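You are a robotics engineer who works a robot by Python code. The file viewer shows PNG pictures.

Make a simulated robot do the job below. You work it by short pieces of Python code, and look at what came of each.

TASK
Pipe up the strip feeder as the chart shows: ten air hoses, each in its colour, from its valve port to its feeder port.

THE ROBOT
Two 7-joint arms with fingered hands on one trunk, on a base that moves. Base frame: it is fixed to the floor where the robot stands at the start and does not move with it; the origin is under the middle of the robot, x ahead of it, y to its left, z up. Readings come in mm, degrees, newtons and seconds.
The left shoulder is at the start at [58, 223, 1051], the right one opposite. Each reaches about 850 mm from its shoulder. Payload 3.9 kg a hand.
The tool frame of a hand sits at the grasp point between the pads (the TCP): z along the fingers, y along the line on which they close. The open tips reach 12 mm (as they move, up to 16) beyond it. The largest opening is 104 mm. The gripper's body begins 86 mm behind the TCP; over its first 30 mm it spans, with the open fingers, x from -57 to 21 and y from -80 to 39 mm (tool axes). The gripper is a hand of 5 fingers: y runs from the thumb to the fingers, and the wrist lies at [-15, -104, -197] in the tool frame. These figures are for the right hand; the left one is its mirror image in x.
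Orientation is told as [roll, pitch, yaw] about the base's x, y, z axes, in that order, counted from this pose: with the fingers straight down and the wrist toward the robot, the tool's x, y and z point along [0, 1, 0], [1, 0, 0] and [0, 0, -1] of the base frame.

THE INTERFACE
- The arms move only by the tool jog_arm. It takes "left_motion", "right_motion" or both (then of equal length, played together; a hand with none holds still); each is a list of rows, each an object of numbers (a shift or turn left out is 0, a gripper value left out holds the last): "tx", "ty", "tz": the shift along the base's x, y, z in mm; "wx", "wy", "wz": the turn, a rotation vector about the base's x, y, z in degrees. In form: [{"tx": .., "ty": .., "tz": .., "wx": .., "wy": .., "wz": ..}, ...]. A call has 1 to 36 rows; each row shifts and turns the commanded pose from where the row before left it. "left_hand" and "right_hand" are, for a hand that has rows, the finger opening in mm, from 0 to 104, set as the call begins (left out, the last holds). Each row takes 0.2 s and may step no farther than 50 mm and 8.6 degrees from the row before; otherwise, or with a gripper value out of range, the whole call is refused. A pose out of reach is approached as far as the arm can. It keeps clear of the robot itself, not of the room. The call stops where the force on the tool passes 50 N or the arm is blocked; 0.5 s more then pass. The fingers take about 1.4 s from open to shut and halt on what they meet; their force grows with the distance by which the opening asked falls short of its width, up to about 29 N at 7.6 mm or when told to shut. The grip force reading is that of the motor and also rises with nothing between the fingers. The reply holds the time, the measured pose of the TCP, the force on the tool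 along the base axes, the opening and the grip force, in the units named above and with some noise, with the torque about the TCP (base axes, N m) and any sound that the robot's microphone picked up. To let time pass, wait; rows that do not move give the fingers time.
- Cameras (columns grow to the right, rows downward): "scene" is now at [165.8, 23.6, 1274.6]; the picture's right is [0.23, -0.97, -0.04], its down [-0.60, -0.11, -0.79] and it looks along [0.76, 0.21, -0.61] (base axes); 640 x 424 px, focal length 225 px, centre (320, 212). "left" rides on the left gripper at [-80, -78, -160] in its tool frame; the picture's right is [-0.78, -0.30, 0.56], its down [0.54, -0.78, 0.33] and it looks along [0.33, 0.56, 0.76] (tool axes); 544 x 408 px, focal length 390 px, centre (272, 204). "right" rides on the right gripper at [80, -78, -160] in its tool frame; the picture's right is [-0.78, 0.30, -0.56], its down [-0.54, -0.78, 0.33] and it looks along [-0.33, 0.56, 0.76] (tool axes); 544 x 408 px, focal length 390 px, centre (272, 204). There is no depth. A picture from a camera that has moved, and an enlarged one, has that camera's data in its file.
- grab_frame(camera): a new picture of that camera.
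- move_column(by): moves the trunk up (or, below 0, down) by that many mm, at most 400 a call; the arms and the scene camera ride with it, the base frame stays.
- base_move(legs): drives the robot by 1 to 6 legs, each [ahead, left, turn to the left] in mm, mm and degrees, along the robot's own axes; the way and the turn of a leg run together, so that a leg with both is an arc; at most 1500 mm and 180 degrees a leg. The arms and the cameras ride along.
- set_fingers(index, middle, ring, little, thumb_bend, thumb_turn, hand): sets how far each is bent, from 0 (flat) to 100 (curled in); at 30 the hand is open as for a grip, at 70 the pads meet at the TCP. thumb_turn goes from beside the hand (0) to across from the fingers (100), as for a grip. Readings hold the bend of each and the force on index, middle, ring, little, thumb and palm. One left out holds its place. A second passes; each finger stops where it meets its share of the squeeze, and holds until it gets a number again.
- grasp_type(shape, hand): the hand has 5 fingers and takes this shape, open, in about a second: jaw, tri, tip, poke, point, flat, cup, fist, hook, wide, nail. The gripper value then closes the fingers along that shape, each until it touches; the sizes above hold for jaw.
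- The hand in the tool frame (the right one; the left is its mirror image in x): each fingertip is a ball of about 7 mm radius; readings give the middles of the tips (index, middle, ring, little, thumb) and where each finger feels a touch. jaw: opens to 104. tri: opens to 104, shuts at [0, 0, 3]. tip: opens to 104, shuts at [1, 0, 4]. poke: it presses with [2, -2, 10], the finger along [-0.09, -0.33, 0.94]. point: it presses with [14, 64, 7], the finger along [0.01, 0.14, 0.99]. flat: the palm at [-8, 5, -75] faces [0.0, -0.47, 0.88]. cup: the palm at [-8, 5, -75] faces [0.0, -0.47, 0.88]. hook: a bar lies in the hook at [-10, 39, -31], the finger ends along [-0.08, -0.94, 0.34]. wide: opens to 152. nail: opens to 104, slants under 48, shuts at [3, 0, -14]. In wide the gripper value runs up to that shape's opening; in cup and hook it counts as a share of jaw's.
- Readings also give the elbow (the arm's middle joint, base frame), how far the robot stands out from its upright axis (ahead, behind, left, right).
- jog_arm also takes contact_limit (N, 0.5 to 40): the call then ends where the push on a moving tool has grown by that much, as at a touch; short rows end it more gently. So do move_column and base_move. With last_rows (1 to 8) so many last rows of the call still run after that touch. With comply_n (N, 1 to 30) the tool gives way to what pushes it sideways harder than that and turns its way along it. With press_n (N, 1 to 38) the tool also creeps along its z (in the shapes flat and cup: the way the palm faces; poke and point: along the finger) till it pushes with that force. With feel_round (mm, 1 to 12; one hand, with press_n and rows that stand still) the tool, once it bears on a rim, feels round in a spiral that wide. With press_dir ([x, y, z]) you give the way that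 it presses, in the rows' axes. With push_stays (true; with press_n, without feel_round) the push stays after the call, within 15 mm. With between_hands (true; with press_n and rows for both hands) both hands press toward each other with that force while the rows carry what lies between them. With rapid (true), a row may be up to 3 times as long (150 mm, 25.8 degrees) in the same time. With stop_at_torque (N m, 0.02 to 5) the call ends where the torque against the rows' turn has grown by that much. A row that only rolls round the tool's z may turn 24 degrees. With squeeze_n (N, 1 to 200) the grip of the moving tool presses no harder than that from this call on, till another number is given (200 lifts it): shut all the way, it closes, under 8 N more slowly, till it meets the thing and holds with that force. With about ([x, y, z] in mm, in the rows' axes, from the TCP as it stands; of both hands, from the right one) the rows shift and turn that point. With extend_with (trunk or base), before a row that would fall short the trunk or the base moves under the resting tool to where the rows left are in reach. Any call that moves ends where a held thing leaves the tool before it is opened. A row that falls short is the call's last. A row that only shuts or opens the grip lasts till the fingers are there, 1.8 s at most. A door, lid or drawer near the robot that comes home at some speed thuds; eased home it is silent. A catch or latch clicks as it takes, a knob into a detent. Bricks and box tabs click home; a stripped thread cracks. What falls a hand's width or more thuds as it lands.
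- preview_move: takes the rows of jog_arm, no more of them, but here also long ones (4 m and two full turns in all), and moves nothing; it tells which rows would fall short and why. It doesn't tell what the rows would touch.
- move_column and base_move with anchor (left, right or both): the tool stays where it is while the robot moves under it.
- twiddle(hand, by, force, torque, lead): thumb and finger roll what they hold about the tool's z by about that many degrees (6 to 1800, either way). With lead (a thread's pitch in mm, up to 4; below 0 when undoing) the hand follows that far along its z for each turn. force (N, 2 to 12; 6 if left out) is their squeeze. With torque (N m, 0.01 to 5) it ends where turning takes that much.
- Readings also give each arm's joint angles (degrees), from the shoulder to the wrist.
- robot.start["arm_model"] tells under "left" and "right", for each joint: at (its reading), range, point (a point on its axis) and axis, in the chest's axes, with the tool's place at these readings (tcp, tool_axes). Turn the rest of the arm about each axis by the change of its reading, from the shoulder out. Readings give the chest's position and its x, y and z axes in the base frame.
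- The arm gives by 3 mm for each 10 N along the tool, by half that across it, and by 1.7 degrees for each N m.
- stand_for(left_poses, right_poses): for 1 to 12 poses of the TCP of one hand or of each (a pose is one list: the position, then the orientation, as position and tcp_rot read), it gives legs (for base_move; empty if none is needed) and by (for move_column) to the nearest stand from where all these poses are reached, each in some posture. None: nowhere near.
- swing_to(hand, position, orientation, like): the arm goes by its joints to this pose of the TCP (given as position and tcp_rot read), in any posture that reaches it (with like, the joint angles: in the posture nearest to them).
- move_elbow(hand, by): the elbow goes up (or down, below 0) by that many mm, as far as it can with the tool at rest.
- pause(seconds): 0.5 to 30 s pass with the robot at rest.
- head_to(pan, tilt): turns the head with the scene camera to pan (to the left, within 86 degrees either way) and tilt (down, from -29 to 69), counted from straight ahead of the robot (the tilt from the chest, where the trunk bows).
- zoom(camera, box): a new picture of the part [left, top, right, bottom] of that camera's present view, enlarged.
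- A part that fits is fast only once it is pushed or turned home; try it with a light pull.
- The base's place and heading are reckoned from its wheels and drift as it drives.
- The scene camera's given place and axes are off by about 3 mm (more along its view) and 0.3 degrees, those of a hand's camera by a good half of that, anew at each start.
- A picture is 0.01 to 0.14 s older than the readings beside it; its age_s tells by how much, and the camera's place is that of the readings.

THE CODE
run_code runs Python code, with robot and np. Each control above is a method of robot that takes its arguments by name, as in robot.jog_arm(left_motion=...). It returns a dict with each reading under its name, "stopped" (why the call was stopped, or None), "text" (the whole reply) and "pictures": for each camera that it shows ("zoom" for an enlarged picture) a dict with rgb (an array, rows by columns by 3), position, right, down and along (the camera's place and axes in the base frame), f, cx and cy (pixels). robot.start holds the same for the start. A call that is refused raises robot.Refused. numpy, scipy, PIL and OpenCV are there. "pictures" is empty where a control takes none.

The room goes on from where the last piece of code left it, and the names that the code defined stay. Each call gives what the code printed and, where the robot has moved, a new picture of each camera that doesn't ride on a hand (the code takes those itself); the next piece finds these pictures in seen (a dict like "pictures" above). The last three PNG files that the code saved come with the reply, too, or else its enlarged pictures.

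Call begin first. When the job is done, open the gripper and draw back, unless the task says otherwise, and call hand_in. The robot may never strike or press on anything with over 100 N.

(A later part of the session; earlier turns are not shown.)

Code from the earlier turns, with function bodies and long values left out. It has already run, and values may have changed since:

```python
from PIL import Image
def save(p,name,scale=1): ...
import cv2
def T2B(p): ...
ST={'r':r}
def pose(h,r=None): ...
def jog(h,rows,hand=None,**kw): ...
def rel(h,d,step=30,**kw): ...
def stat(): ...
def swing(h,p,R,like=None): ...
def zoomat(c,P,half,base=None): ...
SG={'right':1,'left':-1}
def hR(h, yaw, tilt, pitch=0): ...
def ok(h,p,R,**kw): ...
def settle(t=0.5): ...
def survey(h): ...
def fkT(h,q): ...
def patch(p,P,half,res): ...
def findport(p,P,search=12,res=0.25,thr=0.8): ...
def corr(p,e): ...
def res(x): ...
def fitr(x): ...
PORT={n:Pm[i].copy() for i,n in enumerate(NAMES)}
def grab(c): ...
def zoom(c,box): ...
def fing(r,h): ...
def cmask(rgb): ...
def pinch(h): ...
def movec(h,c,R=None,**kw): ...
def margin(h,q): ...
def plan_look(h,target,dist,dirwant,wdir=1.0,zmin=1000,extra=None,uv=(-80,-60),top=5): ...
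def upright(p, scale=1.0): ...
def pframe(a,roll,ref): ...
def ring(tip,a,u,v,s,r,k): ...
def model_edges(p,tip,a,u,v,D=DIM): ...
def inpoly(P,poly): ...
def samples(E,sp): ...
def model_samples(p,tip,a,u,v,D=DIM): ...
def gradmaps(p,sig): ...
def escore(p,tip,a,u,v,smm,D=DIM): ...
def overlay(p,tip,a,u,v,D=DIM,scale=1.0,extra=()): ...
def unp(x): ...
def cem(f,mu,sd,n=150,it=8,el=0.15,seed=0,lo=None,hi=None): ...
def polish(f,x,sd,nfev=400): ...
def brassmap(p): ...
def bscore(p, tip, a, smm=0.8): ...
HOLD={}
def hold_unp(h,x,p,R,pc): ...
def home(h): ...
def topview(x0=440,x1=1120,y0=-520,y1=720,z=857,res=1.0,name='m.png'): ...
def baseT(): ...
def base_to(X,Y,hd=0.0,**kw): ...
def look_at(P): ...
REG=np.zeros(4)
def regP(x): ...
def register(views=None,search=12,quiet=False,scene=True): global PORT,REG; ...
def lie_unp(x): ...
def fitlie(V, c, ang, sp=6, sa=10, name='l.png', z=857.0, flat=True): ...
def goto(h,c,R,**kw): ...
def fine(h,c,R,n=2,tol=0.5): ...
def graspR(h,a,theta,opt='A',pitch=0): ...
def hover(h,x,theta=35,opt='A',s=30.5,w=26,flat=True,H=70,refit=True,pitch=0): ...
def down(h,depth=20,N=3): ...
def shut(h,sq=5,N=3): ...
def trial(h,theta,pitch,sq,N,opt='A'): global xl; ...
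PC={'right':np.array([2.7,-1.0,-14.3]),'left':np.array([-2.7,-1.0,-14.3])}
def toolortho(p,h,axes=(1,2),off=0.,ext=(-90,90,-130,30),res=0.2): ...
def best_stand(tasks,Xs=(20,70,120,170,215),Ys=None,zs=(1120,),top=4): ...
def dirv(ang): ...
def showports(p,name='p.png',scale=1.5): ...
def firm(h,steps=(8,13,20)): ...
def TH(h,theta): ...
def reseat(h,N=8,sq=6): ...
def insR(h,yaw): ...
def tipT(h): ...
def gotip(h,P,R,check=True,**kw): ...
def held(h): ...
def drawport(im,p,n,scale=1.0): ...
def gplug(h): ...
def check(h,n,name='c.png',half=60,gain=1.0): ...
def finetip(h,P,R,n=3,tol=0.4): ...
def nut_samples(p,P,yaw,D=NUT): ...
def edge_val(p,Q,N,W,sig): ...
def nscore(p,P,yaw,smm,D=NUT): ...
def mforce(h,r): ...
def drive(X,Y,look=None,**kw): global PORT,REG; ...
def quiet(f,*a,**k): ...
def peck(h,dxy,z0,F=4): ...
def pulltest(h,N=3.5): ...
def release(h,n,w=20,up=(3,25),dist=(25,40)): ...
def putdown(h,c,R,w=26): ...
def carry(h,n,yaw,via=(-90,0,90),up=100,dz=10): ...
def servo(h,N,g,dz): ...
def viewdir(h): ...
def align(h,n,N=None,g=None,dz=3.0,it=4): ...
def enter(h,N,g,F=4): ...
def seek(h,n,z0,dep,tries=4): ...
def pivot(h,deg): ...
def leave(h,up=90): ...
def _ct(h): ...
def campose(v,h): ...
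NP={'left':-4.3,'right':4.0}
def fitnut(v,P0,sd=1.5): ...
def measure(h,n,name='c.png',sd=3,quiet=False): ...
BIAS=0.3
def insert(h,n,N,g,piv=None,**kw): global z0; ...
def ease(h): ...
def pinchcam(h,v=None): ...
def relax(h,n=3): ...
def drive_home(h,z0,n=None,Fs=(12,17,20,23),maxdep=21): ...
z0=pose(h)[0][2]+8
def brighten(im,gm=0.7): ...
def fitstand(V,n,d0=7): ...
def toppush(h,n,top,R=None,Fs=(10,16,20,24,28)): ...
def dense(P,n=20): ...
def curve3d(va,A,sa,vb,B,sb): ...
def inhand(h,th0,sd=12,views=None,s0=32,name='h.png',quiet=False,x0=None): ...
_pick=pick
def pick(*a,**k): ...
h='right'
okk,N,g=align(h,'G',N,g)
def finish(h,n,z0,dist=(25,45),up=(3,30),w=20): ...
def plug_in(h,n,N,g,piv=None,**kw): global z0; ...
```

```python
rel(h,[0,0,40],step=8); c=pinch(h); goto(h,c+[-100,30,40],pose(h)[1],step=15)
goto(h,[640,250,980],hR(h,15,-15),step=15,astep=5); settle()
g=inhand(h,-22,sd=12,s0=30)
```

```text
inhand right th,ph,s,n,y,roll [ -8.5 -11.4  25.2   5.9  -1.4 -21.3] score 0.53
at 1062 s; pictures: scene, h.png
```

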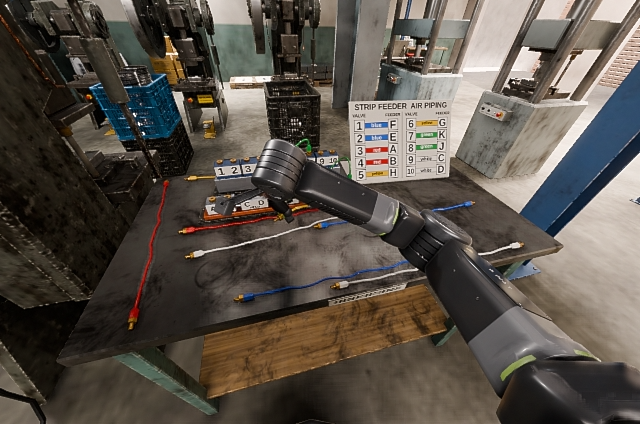

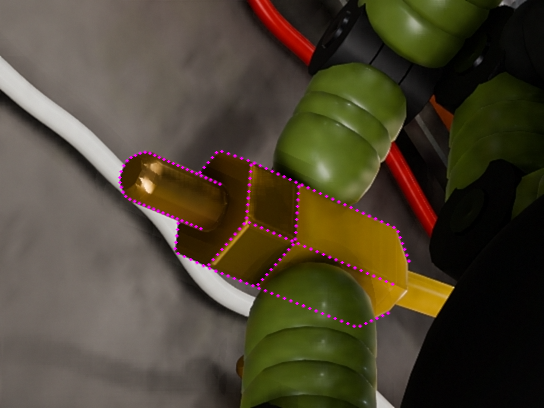

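```python
putdown(h,[605,320],hR(h,12,-8))
goto(h,[585,270,950],hR(h,5,10)); settle()
xl=fitlie([zoomat(h,[603,330,857],100)],[603,328],100,sp=8,sa=15,name=None)
xl,G,R=quiet(hover,h,xl,theta=0,s=33,w=25,H=0)
r=quiet(down,h,N=3); fing(r,h); r=shut(h,5,3)
r=rel(h,[0,0,24],step=8); firm(h,(10,16,24)); settle(); g=inhand(h,0,s0=33)
```

```text
w 5.4 F 15.6 ff [14.9, 0.1, 0.0, 0.0, 15.8, 0.1] tcp [607.2 315.6 848.5] f [-0.6  0.7  0.9]
   idx [3.6, 9.8, -14.2] at [615.6 323.1 862.1] touch [3.0, 5.9, -10.3] d [-3.6 -1.9 -3.8]
   thb [-2.2, -11.7, -14.5] at [595.8 313.  863.1] touch [2.5, -8.2, -9.2] d [ 2.6  4.6 -5.9]
lying [603.5 322.4 117.4 857.1  -0.5   4.3] score 0.56
lying [602.8 323.1 117.3 857.   -0.3   0.6] score 0.60
w 24.7 F 0.2 ff [3.2, 0.0, 0.1, 0.1, 0.1, 0.1] tcp [610.4 313.9 841.6] f [0.4 0.9 3.3]
   idx [1.4, 19.9, -14.4] at [627.5 324.1 856.1] touch [5.3, 16.8, -7.1] d [-4.5  2.1 -7.3]
   thb [2.2, -19.7, -14.3] at [591.8 306.8 855.8]
w 12.5 F 5.1 ff [6.7, 0.0, 0.0, 0.0, 5.3, 0.0] tcp [610.9 312.4 842.4] f [0.1 0.4 1.5]
   idx [2.4, 12.0, -14.2] at [620.5 319.9 856.7] touch [4.0, 10.4, -12.7] d [-2.1  0.7 -1.5]
   thb [2.9, -13.5, -15.3] at [597.5 308.7 857.6] touch [3.4, -9.2, -14.2] d [ 3.6  2.4 -1.1]
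w 7.5 F 23.9 ff [20.5, 0.1, 0.0, 0.0, 20.5, 0.0] tcp [611.  313.4 865.4] f [ 0.  -0.9  0.7]
   idx [4.3, 9.0, -14.4] at [617.1 321.2 879.8] touch [3.4, 5.9, -13.3] d [-2.4 -2.2 -1.1]
   thb [2.7, -13.0, -15.1] at [598.2 309.8 880.5] touch [3.2, -8.9, -13.4] d [ 3.4  2.3 -1.7]
inhand right th,ph,s,n,y,roll [ 0.8 -3.3 30.2  2.7 -0.8 18.1] score 0.50
at 1089 s; pictures: scene, l.png, h.png
```

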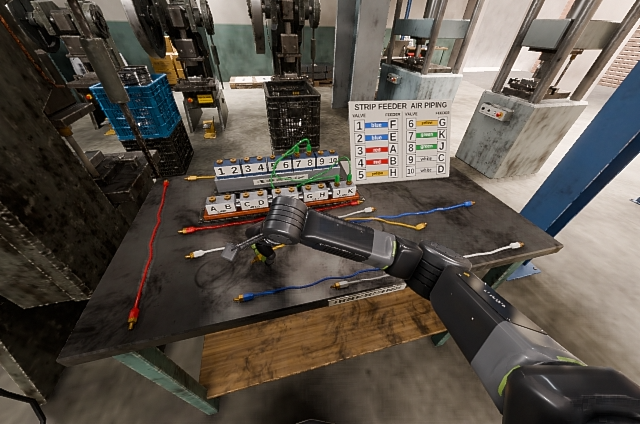

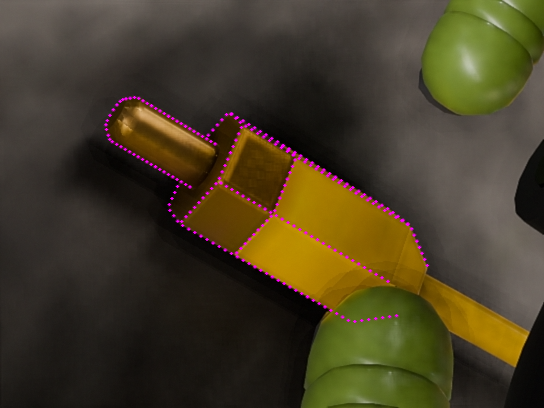

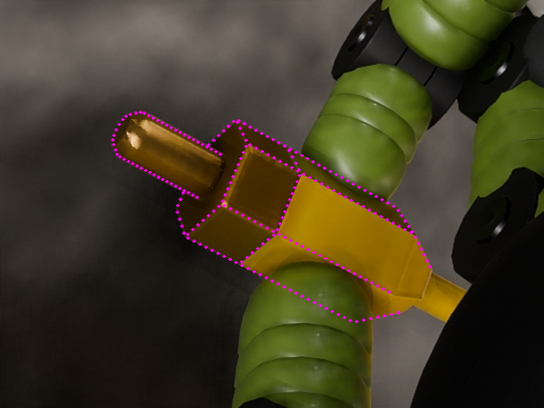

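```python
def tablepivot(h,deg=24,sq=9,N=7):
    jog(h,[{}]*4,hand=0,squeeze_n=sq)
    r=quiet(rel,h,[0,0,-32],step=3,contact_limit=2.5); jog(h,[{}]*4,press_n=N,press_dir=[0,0,-1])
    p,R=pose(h); a=R@np.array([SG[h],0,0.]); ax=np.cross(a,[0,0,1.]); ax/=np.linalg.norm(ax); n=int(np.ceil(deg/2)); W=T2B(ax*deg/n)
    r=jog(h,[dict(wx=W[0],wy=W[1],wz=W[2])]*n+[{}]*2,about=[float(v) for v in T2B(R@PC[h])],press_n=N,press_dir=[0,0,-1]); fing(r,h)
    r=jog(h,[{}]*5,hand=0,squeeze_n=16,press_n=4,press_dir=[0,0,-1])
    r=rel(h,[0,0,24],step=8); return firm(h,(24,))
tablepivot(h); settle(); g=inhand(h,20,s0=30)
```

```text
w 8.3 F 8.8 ff [10.6, 0.0, 0.0, 0.1, 12.8, 0.0] tcp [608.4 318.8 843.7] f [-0.5 -0.8  5.9]
   idx [4.7, 9.7, -14.3] at [617.7 321.7 858.7] touch [3.1, 6.5, -14.2] d [-2.2 -2.7 -0.8]
   thb [1.9, -13.8, -15.7] at [598.1 308.3 858.7] touch [2.8, -8.8, -12.5] d [ 3.5  4.2 -2.5]
w 7.3 F 24.0 ff [20.9, 0.0, 0.1, 0.1, 20.7, 0.1] tcp [607.1 318.2 865.4] f [ 0.1  0.3 -0.4]
   idx [3.9, 8.6, -14.4] at [615.8 320.  880.2] touch [4.7, 4.6, -14.7] d [-3.8 -1.3  0.6]
   thb [4.2, -13.3, -14.9] at [596.2 310.2 880.7] touch [3.6, -8.9, -14.4] d [ 4.1  1.7 -0.7]
inhand right th,ph,s,n,y,roll [ 9.6  1.1 30.7  2.8 -0.2  6.4] score 0.52
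at 1101 s; pictures: scene, h.png
```

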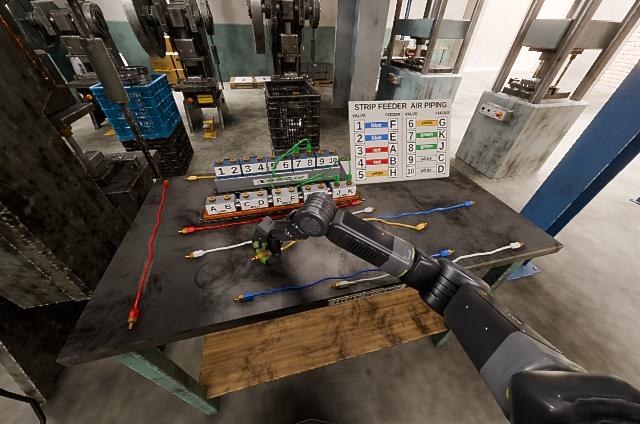

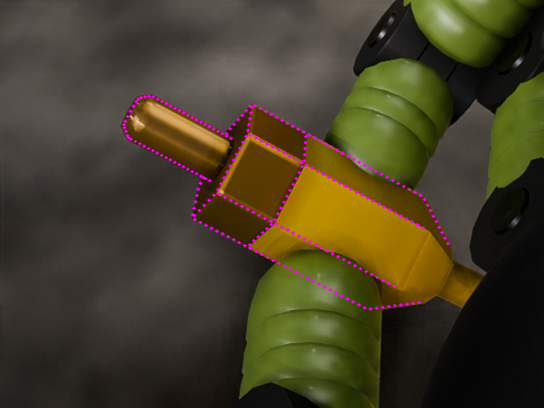

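```python
def flatten(h,sq=3,N=8):
    r=quiet(rel,h,[0,0,-32],step=3,contact_limit=2.5); jog(h,[{}]*3,press_n=3,press_dir=[0,0,-1])
    r=jog(h,[{}]*10,hand=0,squeeze_n=sq,press_n=N,press_dir=[0,0,-1]); fing(r,h)
    r=jog(h,[{}]*6,hand=0,squeeze_n=14,press_n=N,press_dir=[0,0,-1])
    r=rel(h,[0,0,26],step=8); return firm(h,(24,))
flatten(h); settle(); g=inhand(h,20,s0=30)
```

```text
w 8.9 F 3.1 ff [10.0, 0.0, 0.0, 0.1, 8.5, 0.1] tcp [607.7 317.3 843.2] f [-0.8  1.6  8.8]
   idx [2.5, 11.2, -13.9] at [619.1 319.2 857. ] touch [0.9, 9.1, -12.8] d [-1.4 -1.8 -1.7]
   thb [4.7, -14.3, -15.0] at [595.6 309.2 858.7] touch [2.7, -10.7, -12.2] d [ 3.6  1.  -3.3]
w 6.7 F 24.8 ff [22.0, 0.0, 0.0, 0.0, 21.9, 0.0] tcp [607.5 316.1 864.3] f [ 0.2  0.3 -0.4]
   idx [3.9, 8.5, -14.3] at [616.  317.9 879. ] touch [3.2, 5.9, -13.6] d [-2.2 -1.5 -0.9]
   thb [3.0, -12.6, -15.7] at [597.8 307.2 879.8] touch [4.0, -8.0, -15.7] d [3.7 2.9 0.4]
inhand right th,ph,s,n,y,roll [14.2 -3.7 30.9  2.1 -0.7  9.9] score 0.53
at 1111 s; pictures: scene, h.png
```

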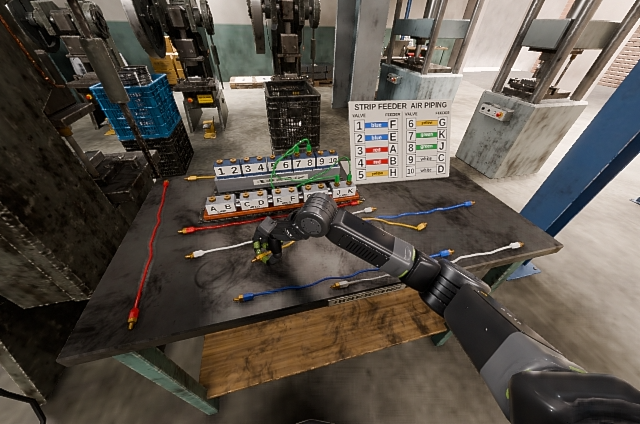

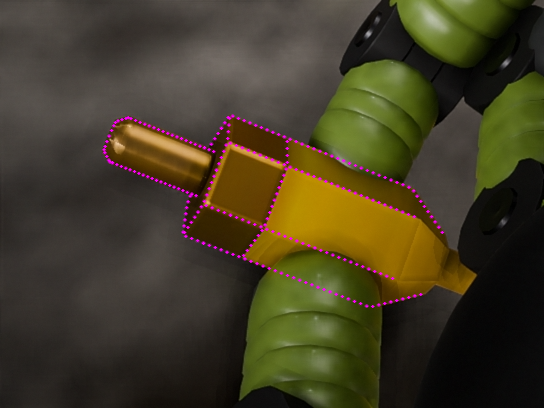

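```python
NP={'left':-3.3,'right':3.3}
def measure(h,n,name='c.png',sd=3,quiet=False,dz=2):
    p,R=pose(h); H=HOLD[h]; pc=H['pc']; x0=H['x'].copy(); n0=H.setdefault('n0',x0[3])
    mid=(PORT[n]+p+R@pc)/2; v=zoomat(h,mid+[0,0,dz],82); p,R=campose(v,h)
    N,sn=fitnut(v,PORT[n]); H['sn']=sn
    def pri(x): return 0.004*((x[1]/5)**2+((x[3]-n0)/1.2)**2+((x[4]+0.5)/1.2)**2+((x[2]-x0[2])/4)**2+((x[0]-x0[0])/12)**2)
    def f(x,s): return -escore(v,*hold_unp(h,x,p,R,pc)[0],s)+pri(x)
    _,x=cem(lambda x:f(x,0.6),x0,[sd,2,1.5,.7,0.6,5],n=70,it=5); _,x=polish(lambda x:f(x,0.35),x,[2,1,.5,.5,.5,5],300); s,x=polish(lambda x:f(x,0.18),x,[1,1,.3,.3,.3,3],300)
    s2,x2=polish(lambda x:f(x,0.18),polish(lambda x:f(x,0.35),x0,[2,1,.5,.5,.5,5],250)[1],[1,1,.3,.3,.3,3],250)
    if s2<s: s,x=s2,x2
    g,tt,at=hold_unp(h,x,p,R,pc); H.update(x=x,tip=tt,a=at,score=-s)
    im=overlay(v,*g,scale=1.25); Q,_,W,_=nut_samples(v,N,REG[3]-0.35); im=brighten(im,0.75)
    for q in Q*1.25: cv2.circle(im,(int(q[0]*16-8),int(q[1]*16-8)),16,(0,255,255),-1,cv2.LINE_AA,4)
    if name: Image.fromarray(im).save(name)
    H['im']=im; H['v']=v
    if not quiet: print('hold',x,'%.2f'%-s,'| nut',N-PORT[n],'%.2f'%sn,'| tip',g[0]-N,'ax',g[1][:2]*57.3)
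    return N,g
def step(h,d,still=4):
    D=T2B(d); n=int(max(1,np.ceil(np.linalg.norm(d)/1.5)))
    return jog(h,[dict(tx=D[0]/n,ty=D[1]/n,tz=D[2]/n)]*n+[{}]*still)
def enter2(h,n,N,g,tries=5,minsc=0.33):
    offs=[0,0,1.3,-1.3,2.3,-2.3]
    for k in range(tries):
        e=N+(BIAS+offs[k])*viewdir(h)-g[0]
        if np.hypot(*e[:2])>0.5 or e[2]<-2.2:
            step(h,[e[0],e[1],e[2]+1.5]); N,g=measure(h,n); e=N+(BIAS+offs[k])*viewdir(h)-g[0]
        r=step(h,[e[0],e[1],e[2]-3.0]); F=mforce(h,r); N,g=measure(h,n); d=N[2]-g[0][2]; print('  try',k,'depth %.1f'%d,'F',F)
        if HOLD[h]['score']<minsc: print('DOUBTFUL'); return False,N,g
        if 0.55<d<1.6 or (d<1.6 and F[2]<1.0):
            r=step(h,[0,0,-2.0]); F=mforce(h,r); N,g=measure(h,n); d=N[2]-g[0][2]; print('  more depth %.1f'%d,'F',F)
            if HOLD[h]['score']<minsc: print('DOUBTFUL'); return False,N,g
        if d>=1.6: return True,N,g
        step(h,[0,0,2+max(0,F[2])*1.0]); N,g=measure(h,n)
    return False,N,g
goto(h,[640,280,1000],hR(h,25,0),step=15)
N,g=carry(h,'G',72); okk,N,g=align(h,'G',N,g); print(okk)
if okk: inn,N,g=enter2(h,'G',N,g); print(inn)
```

```text
hold [11.1 -1.2 31.3  3.  -0.5  2.6] 0.54 | nut [ 0.4 -1.3  0.4] 0.58 | tip [ 0.   3.6 11.6] ax [-0.1  0.3]
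hold [11.1 -4.8 31.4  2.6  0.   6.5] 0.53 | nut [-0.6  0.1  0.6] 0.59 | tip [ 0.2 -1.4  4.5] ax [-1.2 -3.2]
hold [11.5 -0.1 31.5  1.9 -0.1 10.5] 0.53 | nut [ 0.  -1.7 -0.2] 0.59 | tip [-0.6  1.9  3. ] ax [1.8 4.2]
hold [11.6  0.7 31.4  2.4 -0.1 11. ] 0.53 | nut [ 0.1 -1.7 -0.7] 0.58 | tip [2.4 1.1 2.6] ax [0.3 1. ]
hold [11.9 -1.3 31.1  2.6 -0.   9.6] 0.53 | nut [ 0.2 -1.3 -1.1] 0.56 | tip [ 0.6 -1.2  3.3] ax [-0.1 -1. ]
False
at 1131 s; pictures: scene, c.png
```

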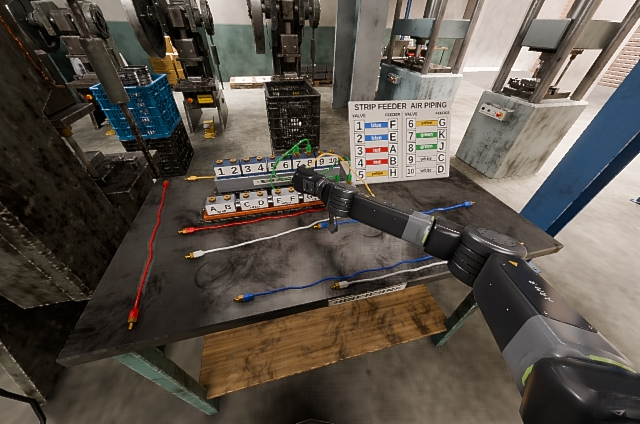

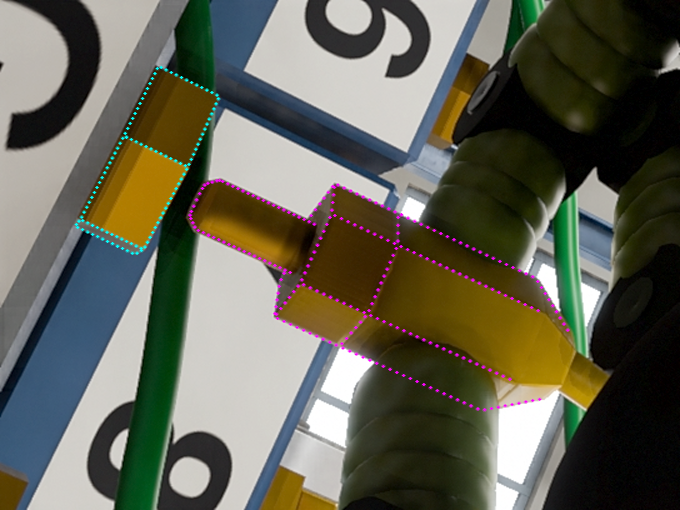

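```python
inn,N,g=enter2(h,'G',N,g); print(inn)
```

```text
hold [12.4 -2.6 30.7  2.6 -0.4  6.1] 0.51 | nut [ 0.3 -1.7 -1.4] 0.58 | tip [ 0.1 -1.   1.9] ax [-0.  -2.4]
hold [13.  -6.2 29.6  3.  -0.4  3.9] 0.51 | nut [ 0.2 -0.8 -0.3] 0.60 | tip [ 0.7 -0.4  1. ] ax [-0.4 -6.1]
  try 0 depth -1.0 F [0.  0.2 4.6]
hold [12.1 -4.3 30.6  2.5 -0.6  3.7] 0.52 | nut [ 0.1 -0.2 -1.2] 0.57 | tip [-0.5 -0.4  3.9] ax [-0.7 -3.8]
hold [12.5  0.4 30.9  3.2 -0.2  4. ] 0.51 | nut [-0.3 -1.   0.6] 0.60 | tip [1.9 2.1 1. ] ax [1.1 0.5]
hold [12.9  1.8 30.7  3.  -0.2  4.4] 0.51 | nut [ 0.  -2.2 -0.6] 0.58 | tip [0.6 1.6 0.8] ax [2.1 1.7]
  try 1 depth -0.8 F [1.  1.  5.5]
hold [11.3  0.3 31.2  2.6 -0.5  3.6] 0.54 | nut [ 0.  -0.9 -1.3] 0.55 | tip [-0.7  0.4  3.7] ax [0.1 0.7]
hold [11.4  0.4 31.2  2.7 -0.5  3.8] 0.53 | nut [-0.3 -1.3 -0.8] 0.57 | tip [1.8 0.1 2.4] ax [0.1 0.7]
hold [13.4 -0.5 30.2  3.  -0.3  3.7] 0.51 | nut [-0.4 -1.  -1.2] 0.59 | tip [2.3 0.2 0.8] ax [ 1.8 -0.7]
  try 2 depth -0.8 F [0.7 0.7 4.6]
hold [12.4 -2.2 30.6  2.8 -0.4  2.8] 0.54 | nut [-0.1 -2.4 -0.9] 0.55 | tip [ 0.1 -1.7  3.5] ax [ 0.1 -2. ]
hold [11.9 -0.5 30.9  2.5 -0.3  4. ] 0.51 | nut [ 0.3 -1.7 -0.7] 0.59 | tip [0.1 1.2 1.5] ax [ 0.2 -0.2]
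hold [13.  -0.3 30.4  2.7 -0.1  3.7] 0.51 | nut [-0.5 -0.9  0.4] 0.58 | tip [-1.2  0.5  0.7] ax [ 1.5 -0.2]
  try 3 depth -0.7 F [0.8 0.8 4.8]
hold [11.7 -0.5 31.   2.1 -0.4  4.1] 0.55 | nut [-0.  -1.7  0.5] 0.56 | tip [-2.5  0.1  4.3] ax [ 0.1 -0.3]
hold [11.8 -0.5 30.9  2.7 -0.2  3.9] 0.53 | nut [ 0.2 -0.8 -1.1] 0.59 | tip [3.9 1.1 2.4] ax [ 0.1 -0.2]
hold [15.   0.6 30.8  2.6 -0.2  4.4] 0.45 | nut [ 0.3 -0.6  0.3] 0.58 | tip [ 4.3  0.6 -2.4] ax [ 3.7 -0.1]
  try 4 depth 2.4 F [1.  0.8 2.7]
True
at 1154 s; pictures: scene, c.png
```

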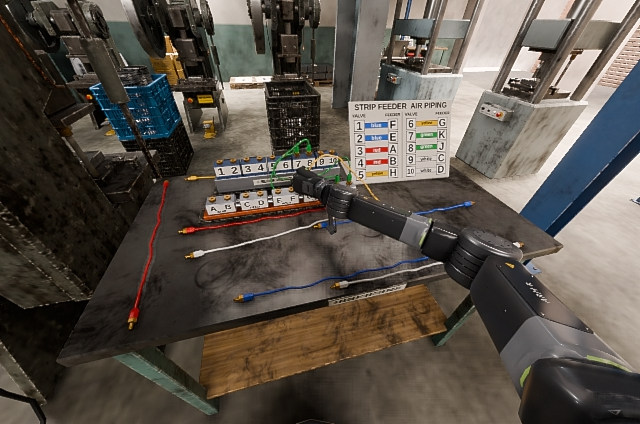

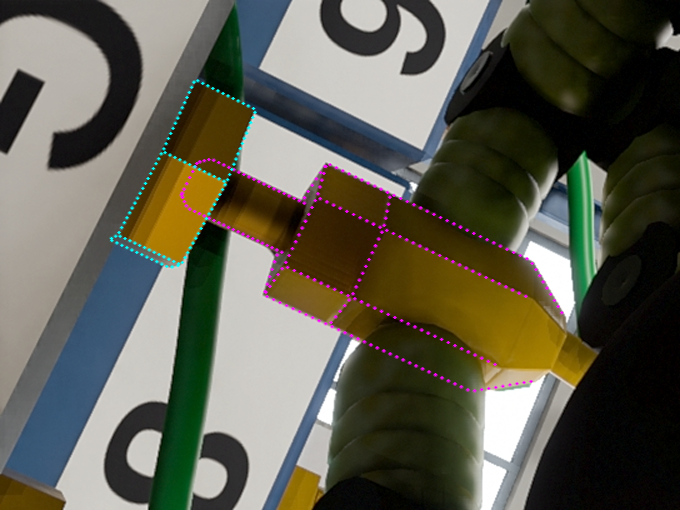

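```python
TRUTH=[(h,'G',HOLD[h]['v'],HOLD[h]['x'].copy(),HOLD[h]['pc'].copy(),PORT['G'].copy())]
def push_in(h,n,N,g,piv=None,**kw):
    global z0
    z0=pose(h)[0][2]-(g[0][2]-N[2])
    r=jog(h,[{}]*10,press_n=6,press_dir=[0,0,-1]); print('depth',round(z0-pose(h)[0][2],1),mforce(h,r))
    th=HOLD[h]['x'][0]; th=th if h=='right' else 180-th
    if piv is None: piv=15-th if th<10 else 0
    if piv: pivot(h,piv)
    return finish(h,n,z0,**kw)
print(push_in(h,'G',N,g))
hh,n,v,x,pc,P=TRUTH[0]; p_,R_=campose(v,hh); vd=P-v['position']; vd/=np.linalg.norm(vd)
for d in (-6,-4,-2,0,2,4,6):
    B=np.linalg.svd(vd[None])[2][1:]; s,y=polish(lambda y:-nscore(v,P+vd*d+y@B,REG[3]-0.35,0.15),polish(lambda y:-nscore(v,P+vd*d+y@B,REG[3]-0.35,0.5),[0,0],[1,1],80)[1],[.3,.3],80)
    def f(y,sm): return -escore(v,*hold_unp(hh,[y[0],y[1],y[2],x[3]+d*0.85,y[3],y[4]],p_,R_,pc)[0],sm)
    s2,y2=polish(lambda y:f(y,0.18),polish(lambda y:f(y,0.5),[x[0],x[1],x[2]-0.2*d,x[4]+0.42*d,x[5]],[2,1,.5,.5,3],200)[1],[1,1,.3,.3,2],250)
    print(d,'nut %.3f'%-s,'plug %.3f'%-s2,y2)
```

```text
depth 5.0 [1.4 1.3 4.5]
push 12 depth 8.0 [ 2.4  1.7 11.4] 28.5 26.6
SOUND heard snap
push 17 depth 12.6 [ 1.4 -0.2 14.8] 26.9 26.9
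pull [-0.6 -0.4 -8.2] steps 5
True
-6 nut 0.411 plug 0.421 [14.5  0.8 31.6 -2.7  5.4]
-4 nut 0.482 plug 0.446 [14.8  0.8 31.3 -1.9  5.2]
-2 nut 0.542 plug 0.456 [14.6  0.5 31.1 -1.   4.5]
0 nut 0.578 plug 0.455 [15.   0.6 30.8 -0.2  4.4]
2 nut 0.573 plug 0.445 [15.   0.6 30.6  0.7  4.3]
4 nut 0.538 plug 0.437 [14.6  0.1 30.5  1.6  4. ]
6 nut 0.523 plug 0.429 [14.2 -0.3 30.3  2.4  3.8]
at 1178 s; pictures: scene, c.png
```

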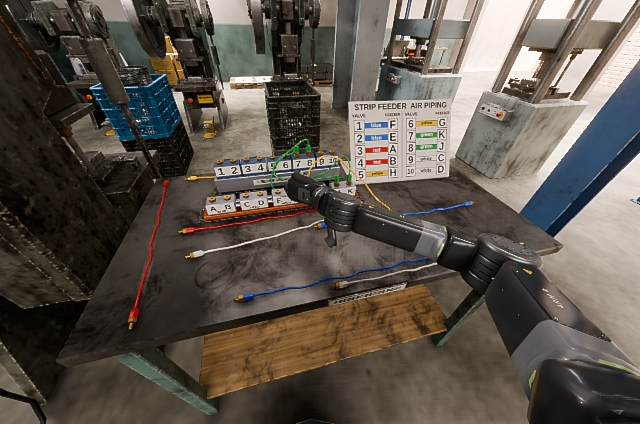

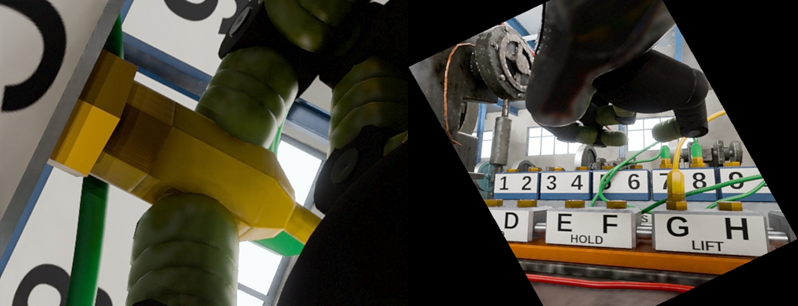

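```python
BIAS=1.2
leave(h); drive(110,-30,look=[750,0,880]); topview(x0=460,x1=1000,y0=-480,y1=450)
```

```text
base [106.4 -14.   -0.5]
register 18 [1.0, 14.96, -0.03, 0.47] rms 0.11
at 1190 s; pictures: scene, m.png
```

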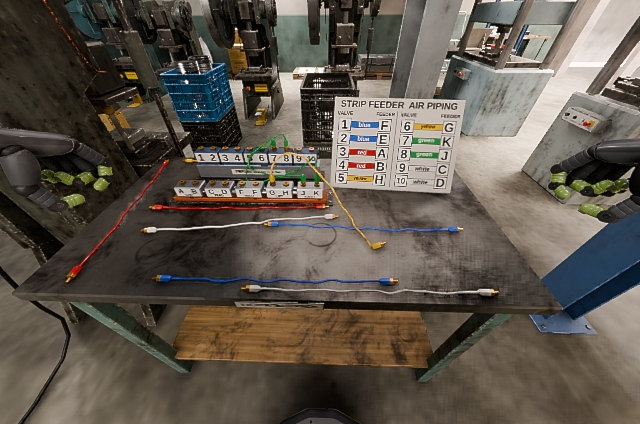

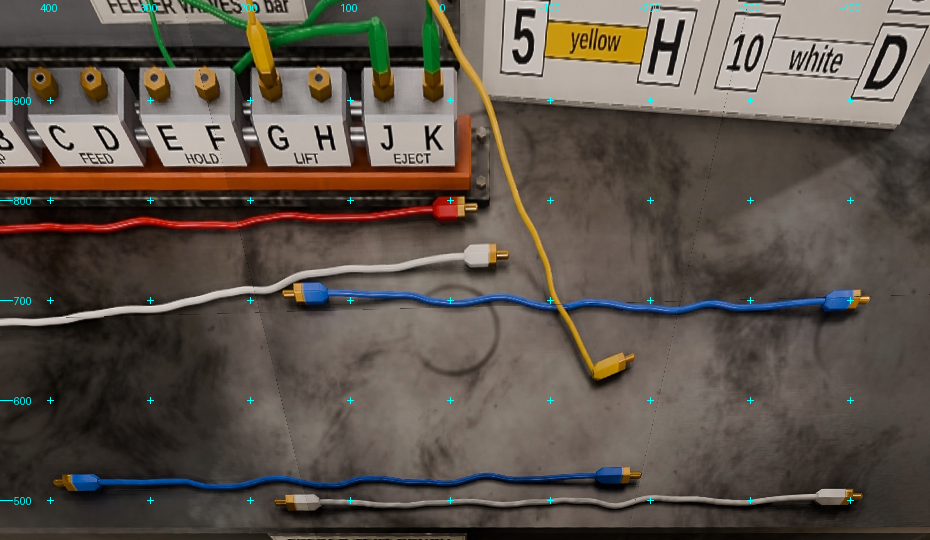

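```python
drive(110,-130,look=[720,-80,880])
h='left'; pick(h,[635,-162],-65,theta=17,s=31.5)
```

```text
base [ 113.3 -131.9   -0.3]
register 18 [1.0, 17.05, -0.05, 0.46] rms 0.17
lying [ 635.7 -161.1  -67.4  857.    -0.2    1.4] score 0.54
lying [ 635.9 -161.6  -67.3  857.    -0.5   -1.9] score 0.56
w 25.1 F 0.0 ff [0.2, 0.0, 0.0, 0.1, 4.4, 0.1] tcp [ 633.5 -155.7  843.3] f [-1.2  1.1  4.2]
   idx [-2.5, 19.7, -14.4] at [ 651.2 -146.5  857.7]
   thb [-1.6, -20.9, -15.6] at [ 613.1 -160.8  858.8] touch [2.5, -23.5, -8.0] d [-3.1  0.6 -8.4]
w 7.9 F 9.2 ff [8.6, 0.0, 0.0, 0.0, 8.7, 0.1] tcp [ 633.4 -155.3  865.5] f [ 0.8  0.  -0.3]
   idx [-2.1, 9.5, -12.9] at [ 641.6 -150.1  878.4] touch [-3.7, 5.5, -14.1] d [-3.2 -2.6  1.6]
   thb [-2.9, -14.0, -14.4] at [ 620.  -159.3  880.2] touch [-2.4, -9.3, -12.9] d [ 4.3  1.8 -1.6]
inhand left th,ph,s,n,y,roll [162.5  -0.   30.9  -2.1   0.8 -20.9] score 0.56
at 1211 s; pictures: scene, pk.png
```

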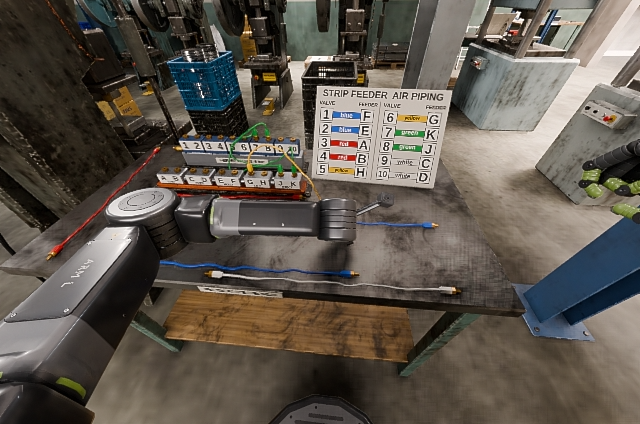

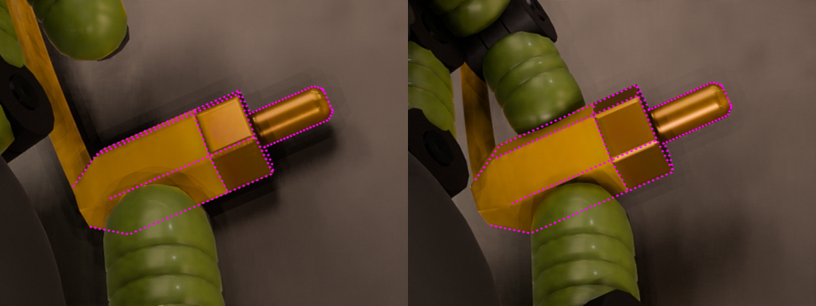

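```python
c=pinch(h); goto(h,c+[20,30,130],pose(h)[1],step=12)
R=insR(h,100); gotip(h,[690,-70,1130],R,step=14,astep=4); fing(ST['r'],h)
drive(205,140)
gotip(h,[900,330,1200],R,step=15); settle(); a=zoomat('scene',[880,250,1000],110)
gotip(h,PORT['6']+[5,160,120],R,step=15); gotip(h,PORT['6']+[0,150,12],R,step=12,contact_limit=5); settle(); b=zoomat('scene',[880,250,1000],110)
quiet(inhand,h,HOLD[h]['x'][0],x0=HOLD[h]['x'],s0=32,sd=6,name=None); print(HOLD[h]['x'],HOLD[h]['score'])
Image.fromarray(np.hstack([a['rgb'],b['rgb']])).save('a.png'); Image.fromarray(brighten(upright(grab(h)))).save('b.png')
```

```text
w 7.9 F 9.2 ff [9.2, 0.0, 0.0, 0.1, 9.2, 0.0] tcp [ 699.3  -76.2 1158.3] f [-0.6 -0.1 -0.1]
   idx [-3.0, 9.8, -13.9] at [ 683.6  -83.4 1159.7] touch [-4.8, 6.1, -14.6] d [-0.5  3.9 -1.5]
   thb [-2.9, -14.0, -14.4] at [ 687.4  -59.9 1159.9] touch [-3.3, -9.2, -14.1] d [-0.7 -4.8 -0.5]
base [205.1 139.3  -0.2]
register 17 [-1.25, 11.58, -0.0, 0.51] rms 0.07
[163.3   0.7  31.1  -1.5   0.3 -12.7] 0.4991025163527066
at 1238 s; pictures: scene, a.png, b.png
```

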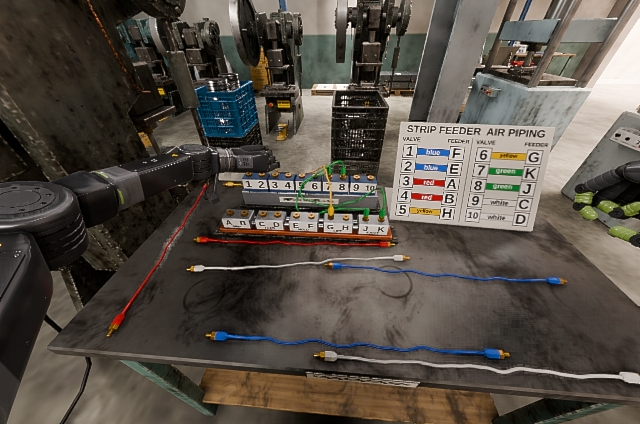

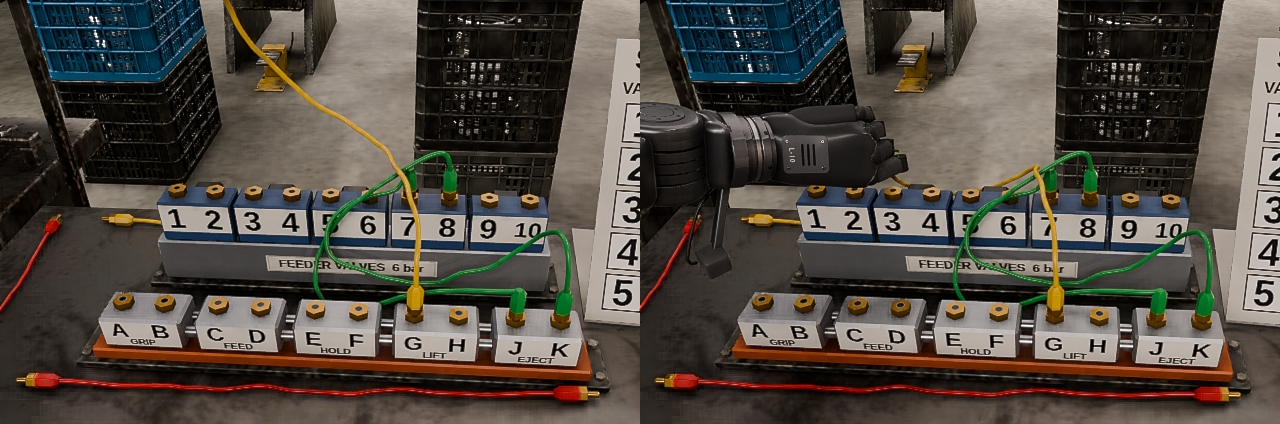

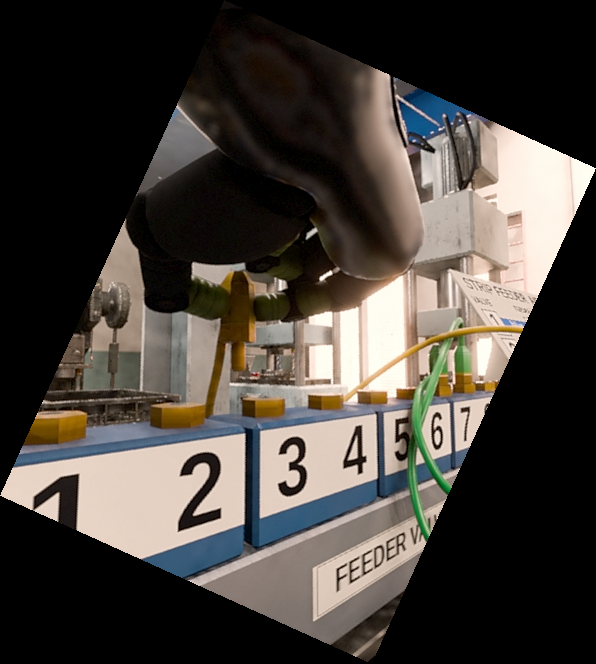

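```python
R=insR(h,100); gotip(h,PORT['6']+[0,60,6],R,step=6,contact_limit=5); settle(); a=brighten(upright(zoomat(h,PORT['6']+[0,20,10],170)).resize((560,560)))
gotip(h,PORT['6']+[0,0,6],R,step=5,contact_limit=5); settle(); b=brighten(upright(zoomat(h,PORT['6']+[0,0,10],170)).resize((560,560)))
Image.fromarray(np.hstack([a,b])).save('a.png'); save(zoomat('scene',[900,200,990],80),'b.png',1.3)
HOLD[h]['n0']=-2.0; N,g=measure(h,'6',sd=5)
```

```text
hold [163.1   0.6  31.1  -1.5   0.4 -12.4] 0.49 | nut [-0.2 -0.7 -0.6] 0.46 | tip [ 0.2 -0.1  8.5] ax [ 0.  -0.2]
at 1246 s; pictures: scene, a.png, b.png, c.png
```

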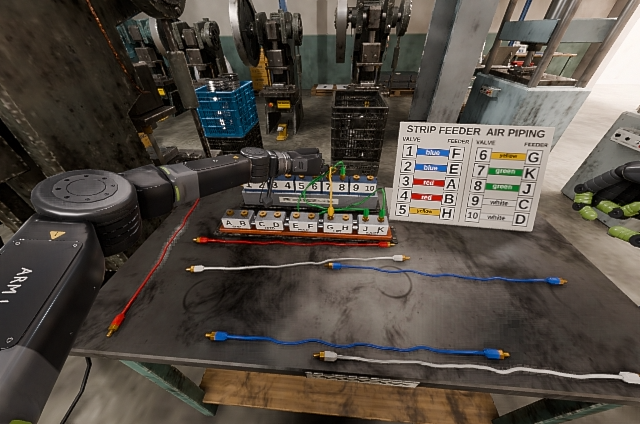

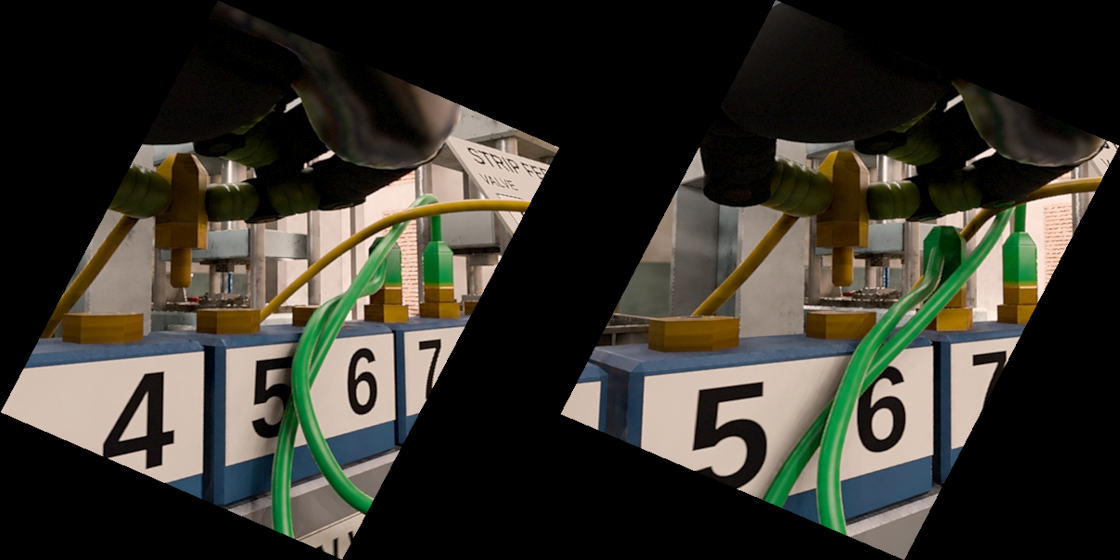

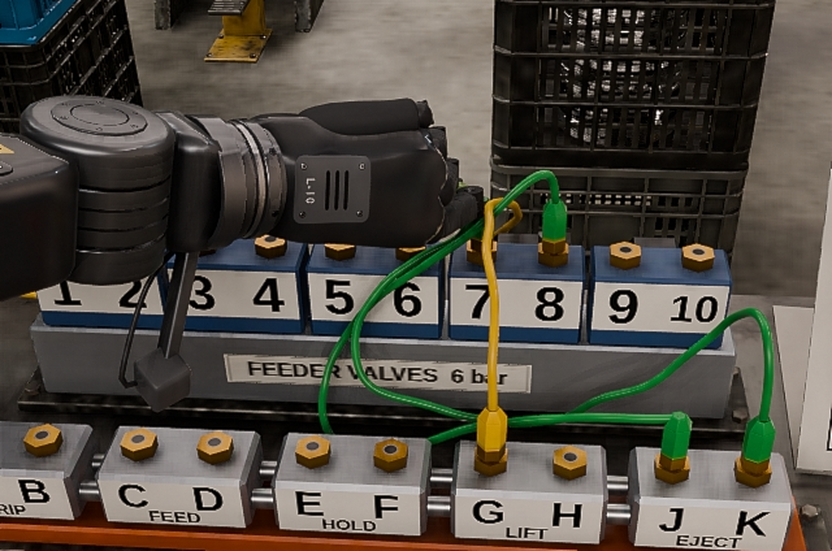

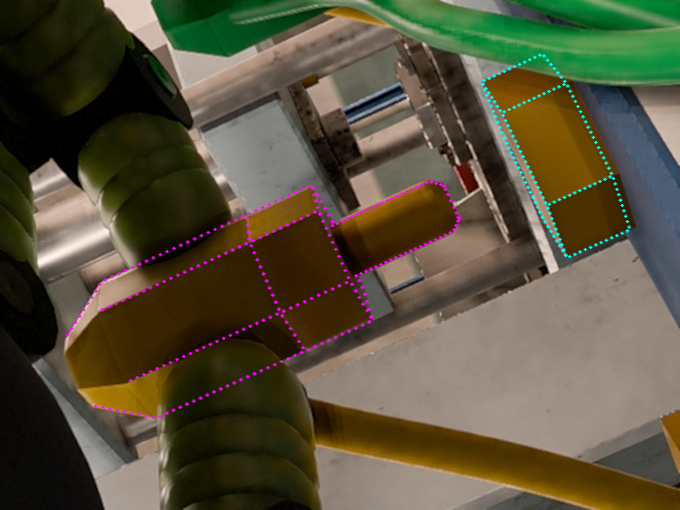

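```python
import inspect
stat()
print(N,g)
```

```text
left [ 981.5  205.6 1007.8] y [-18. -98.  -1.] z [ 94. -17. -29.] w 7.9 F 9.0 q [ 102.   23. -112.   55.   10.   18.   13.] el [ 550.  473. 1139.]
right [ 597.2 -228.2 1108.6] y [99. 16.  0.] z [ -4.  26. -97.] w 21.5 F 0.1 q [ 76.  85. -33. 110. 103. -86.  24.] el [ 282. -409. 1113.]
base [205.2 139.5] -0.2 chest [ 202.7  138.7 1114.3] out [779.0, 402.0, 409.0, 616.0] t 1245.8
[968.3 209.  970.3] (array([968.5, 208.9, 978.8]), array([ 0., -0., -1.]), array([ 0., -1.,  0.]), array([-1., -0.,  0.]))
at 1246 s; pictures: none, as the robot has not moved
```

```python
h='left'
okk,N,g=align(h,'6',N,g); print(okk)
if okk:
    inn,N,g=enter2(h,'6',N,g); print(inn)
```

```text
hold [163.1   0.7  31.1  -1.3   0.4 -12.4] 0.49 | nut [-0.2 -0.2 -1.6] 0.48 | tip [ 1.2 -0.   2.7] ax [-0.  -0.3]
True
hold [163.    0.7  31.1  -1.4   0.4 -12.3] 0.49 | nut [-0.1 -0.5 -1.5] 0.50 | tip [ 0.8 -1.3  2.1] ax [ 0.1 -0.3]
hold [162.3   1.2  30.4  -1.6   0.9 -12.7] 0.42 | nut [-0.4 -1.5  0.1] 0.39 | tip [ 1.4 -1.  -2.2] ax [ 0.7 -1. ]
  try 0 depth 2.2 F [-0.4 -1.5  0.7]
True
at 1251 s; pictures: scene, c.png
```

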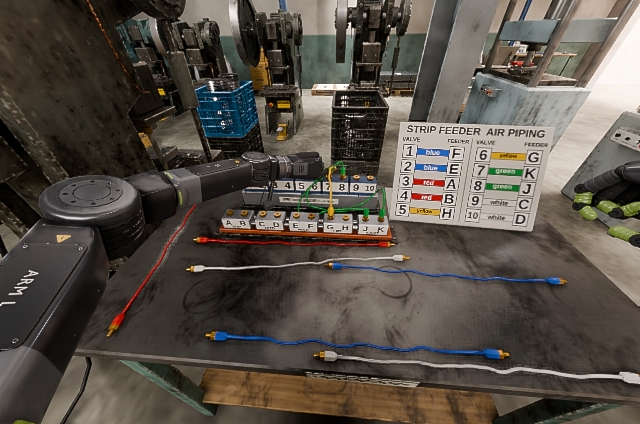

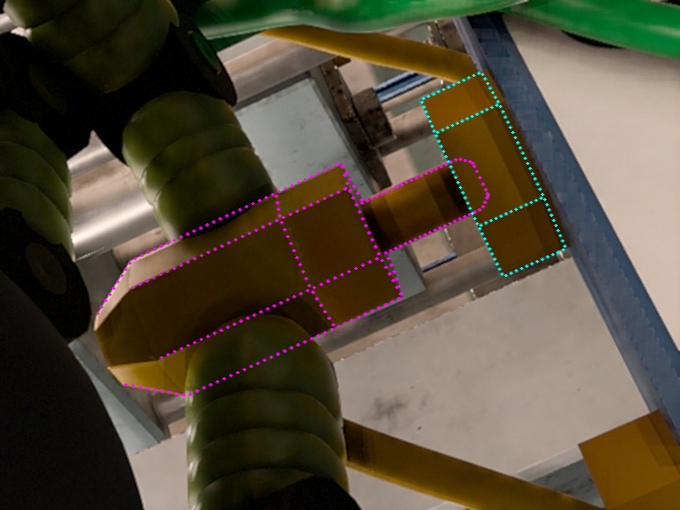

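```python
r=step(h,[0,0,-2.0]); print(mforce(h,r)); N,g=measure(h,'6')
```

```text
[-0.4 -1.   2.4]
hold [160.4  -3.5  29.6  -1.4   1.4 -11.2] 0.38 | nut [-0.  -0.7 -1.2] 0.49 | tip [ 1.4 -0.9 -3.1] ax [3.2 3.2]
at 1253 s; pictures: scene, c.png
```

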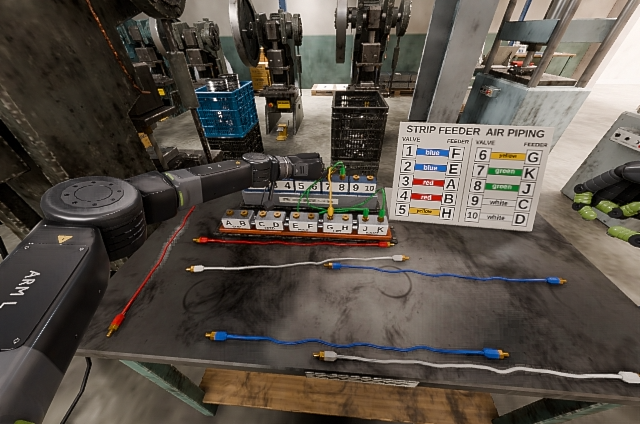

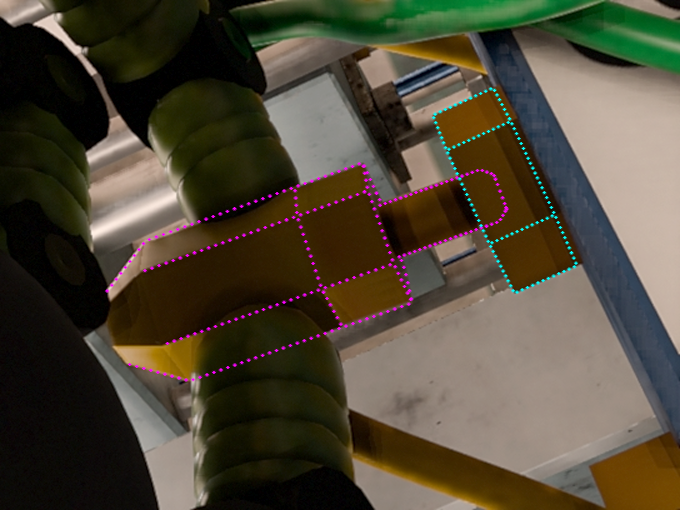

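```python
z0=pose(h)[0][2]-(g[0][2]-N[2])
r=jog(h,[{}]*10,press_n=5,press_dir=[0,0,-1]); print('depth',round(z0-pose(h)[0][2],1),mforce(h,r))
N,g=measure(h,'6')
```

```text
depth 3.6 [-0.4 -2.1  3.9]
hold [160.1  -3.   29.5  -1.5   1.4 -11.1] 0.38 | nut [ 0.4 -0.6 -0.2] 0.49 | tip [ 2.2 -1.4 -3.5] ax [3.6 2.7]
at 1255 s; pictures: scene, c.png
```

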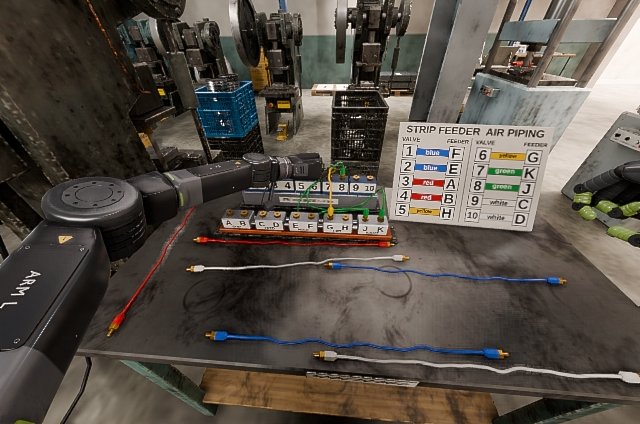

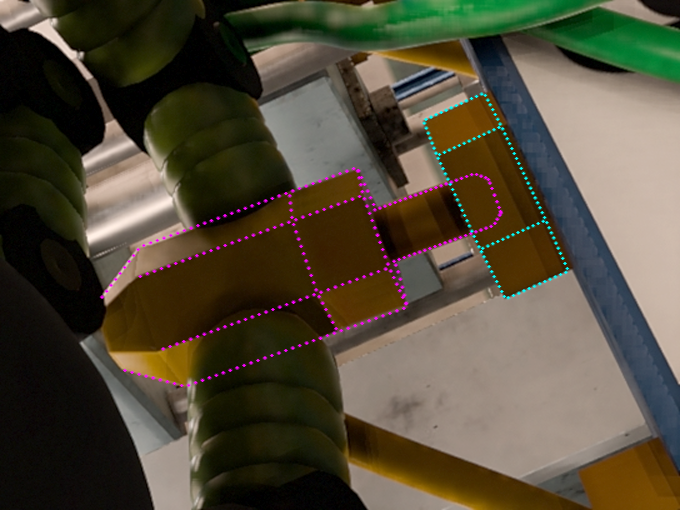

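```python
snap=drive_home(h,z0,Fs=(12,17,19),maxdep=20); print(snap)
if snap:
    print(pulltest(h))
else:
    ease(h)
N,g=measure(h,'6')
```

```text
push 12 depth 7.7 [ 1.  -1.4 11.5] 26.9 26.5
push 17 depth 8.8 [ 1.5 -0.7 16.7] 26.1 26.9
push 19 depth 8.8 [ 1.4 -1.1 18.4] 26.3 27.2
False
eased [-0.1  0.4 -0.1]
hold [162.7  -1.6  29.3  -1.4   0.8 -10.8] 0.34 | nut [ 0.5 -0.8 -1.9] 0.49 | tip [ 1.6 -1.1 -6.4] ax [0.6 1.8]
at 1271 s; pictures: scene, c.png
```

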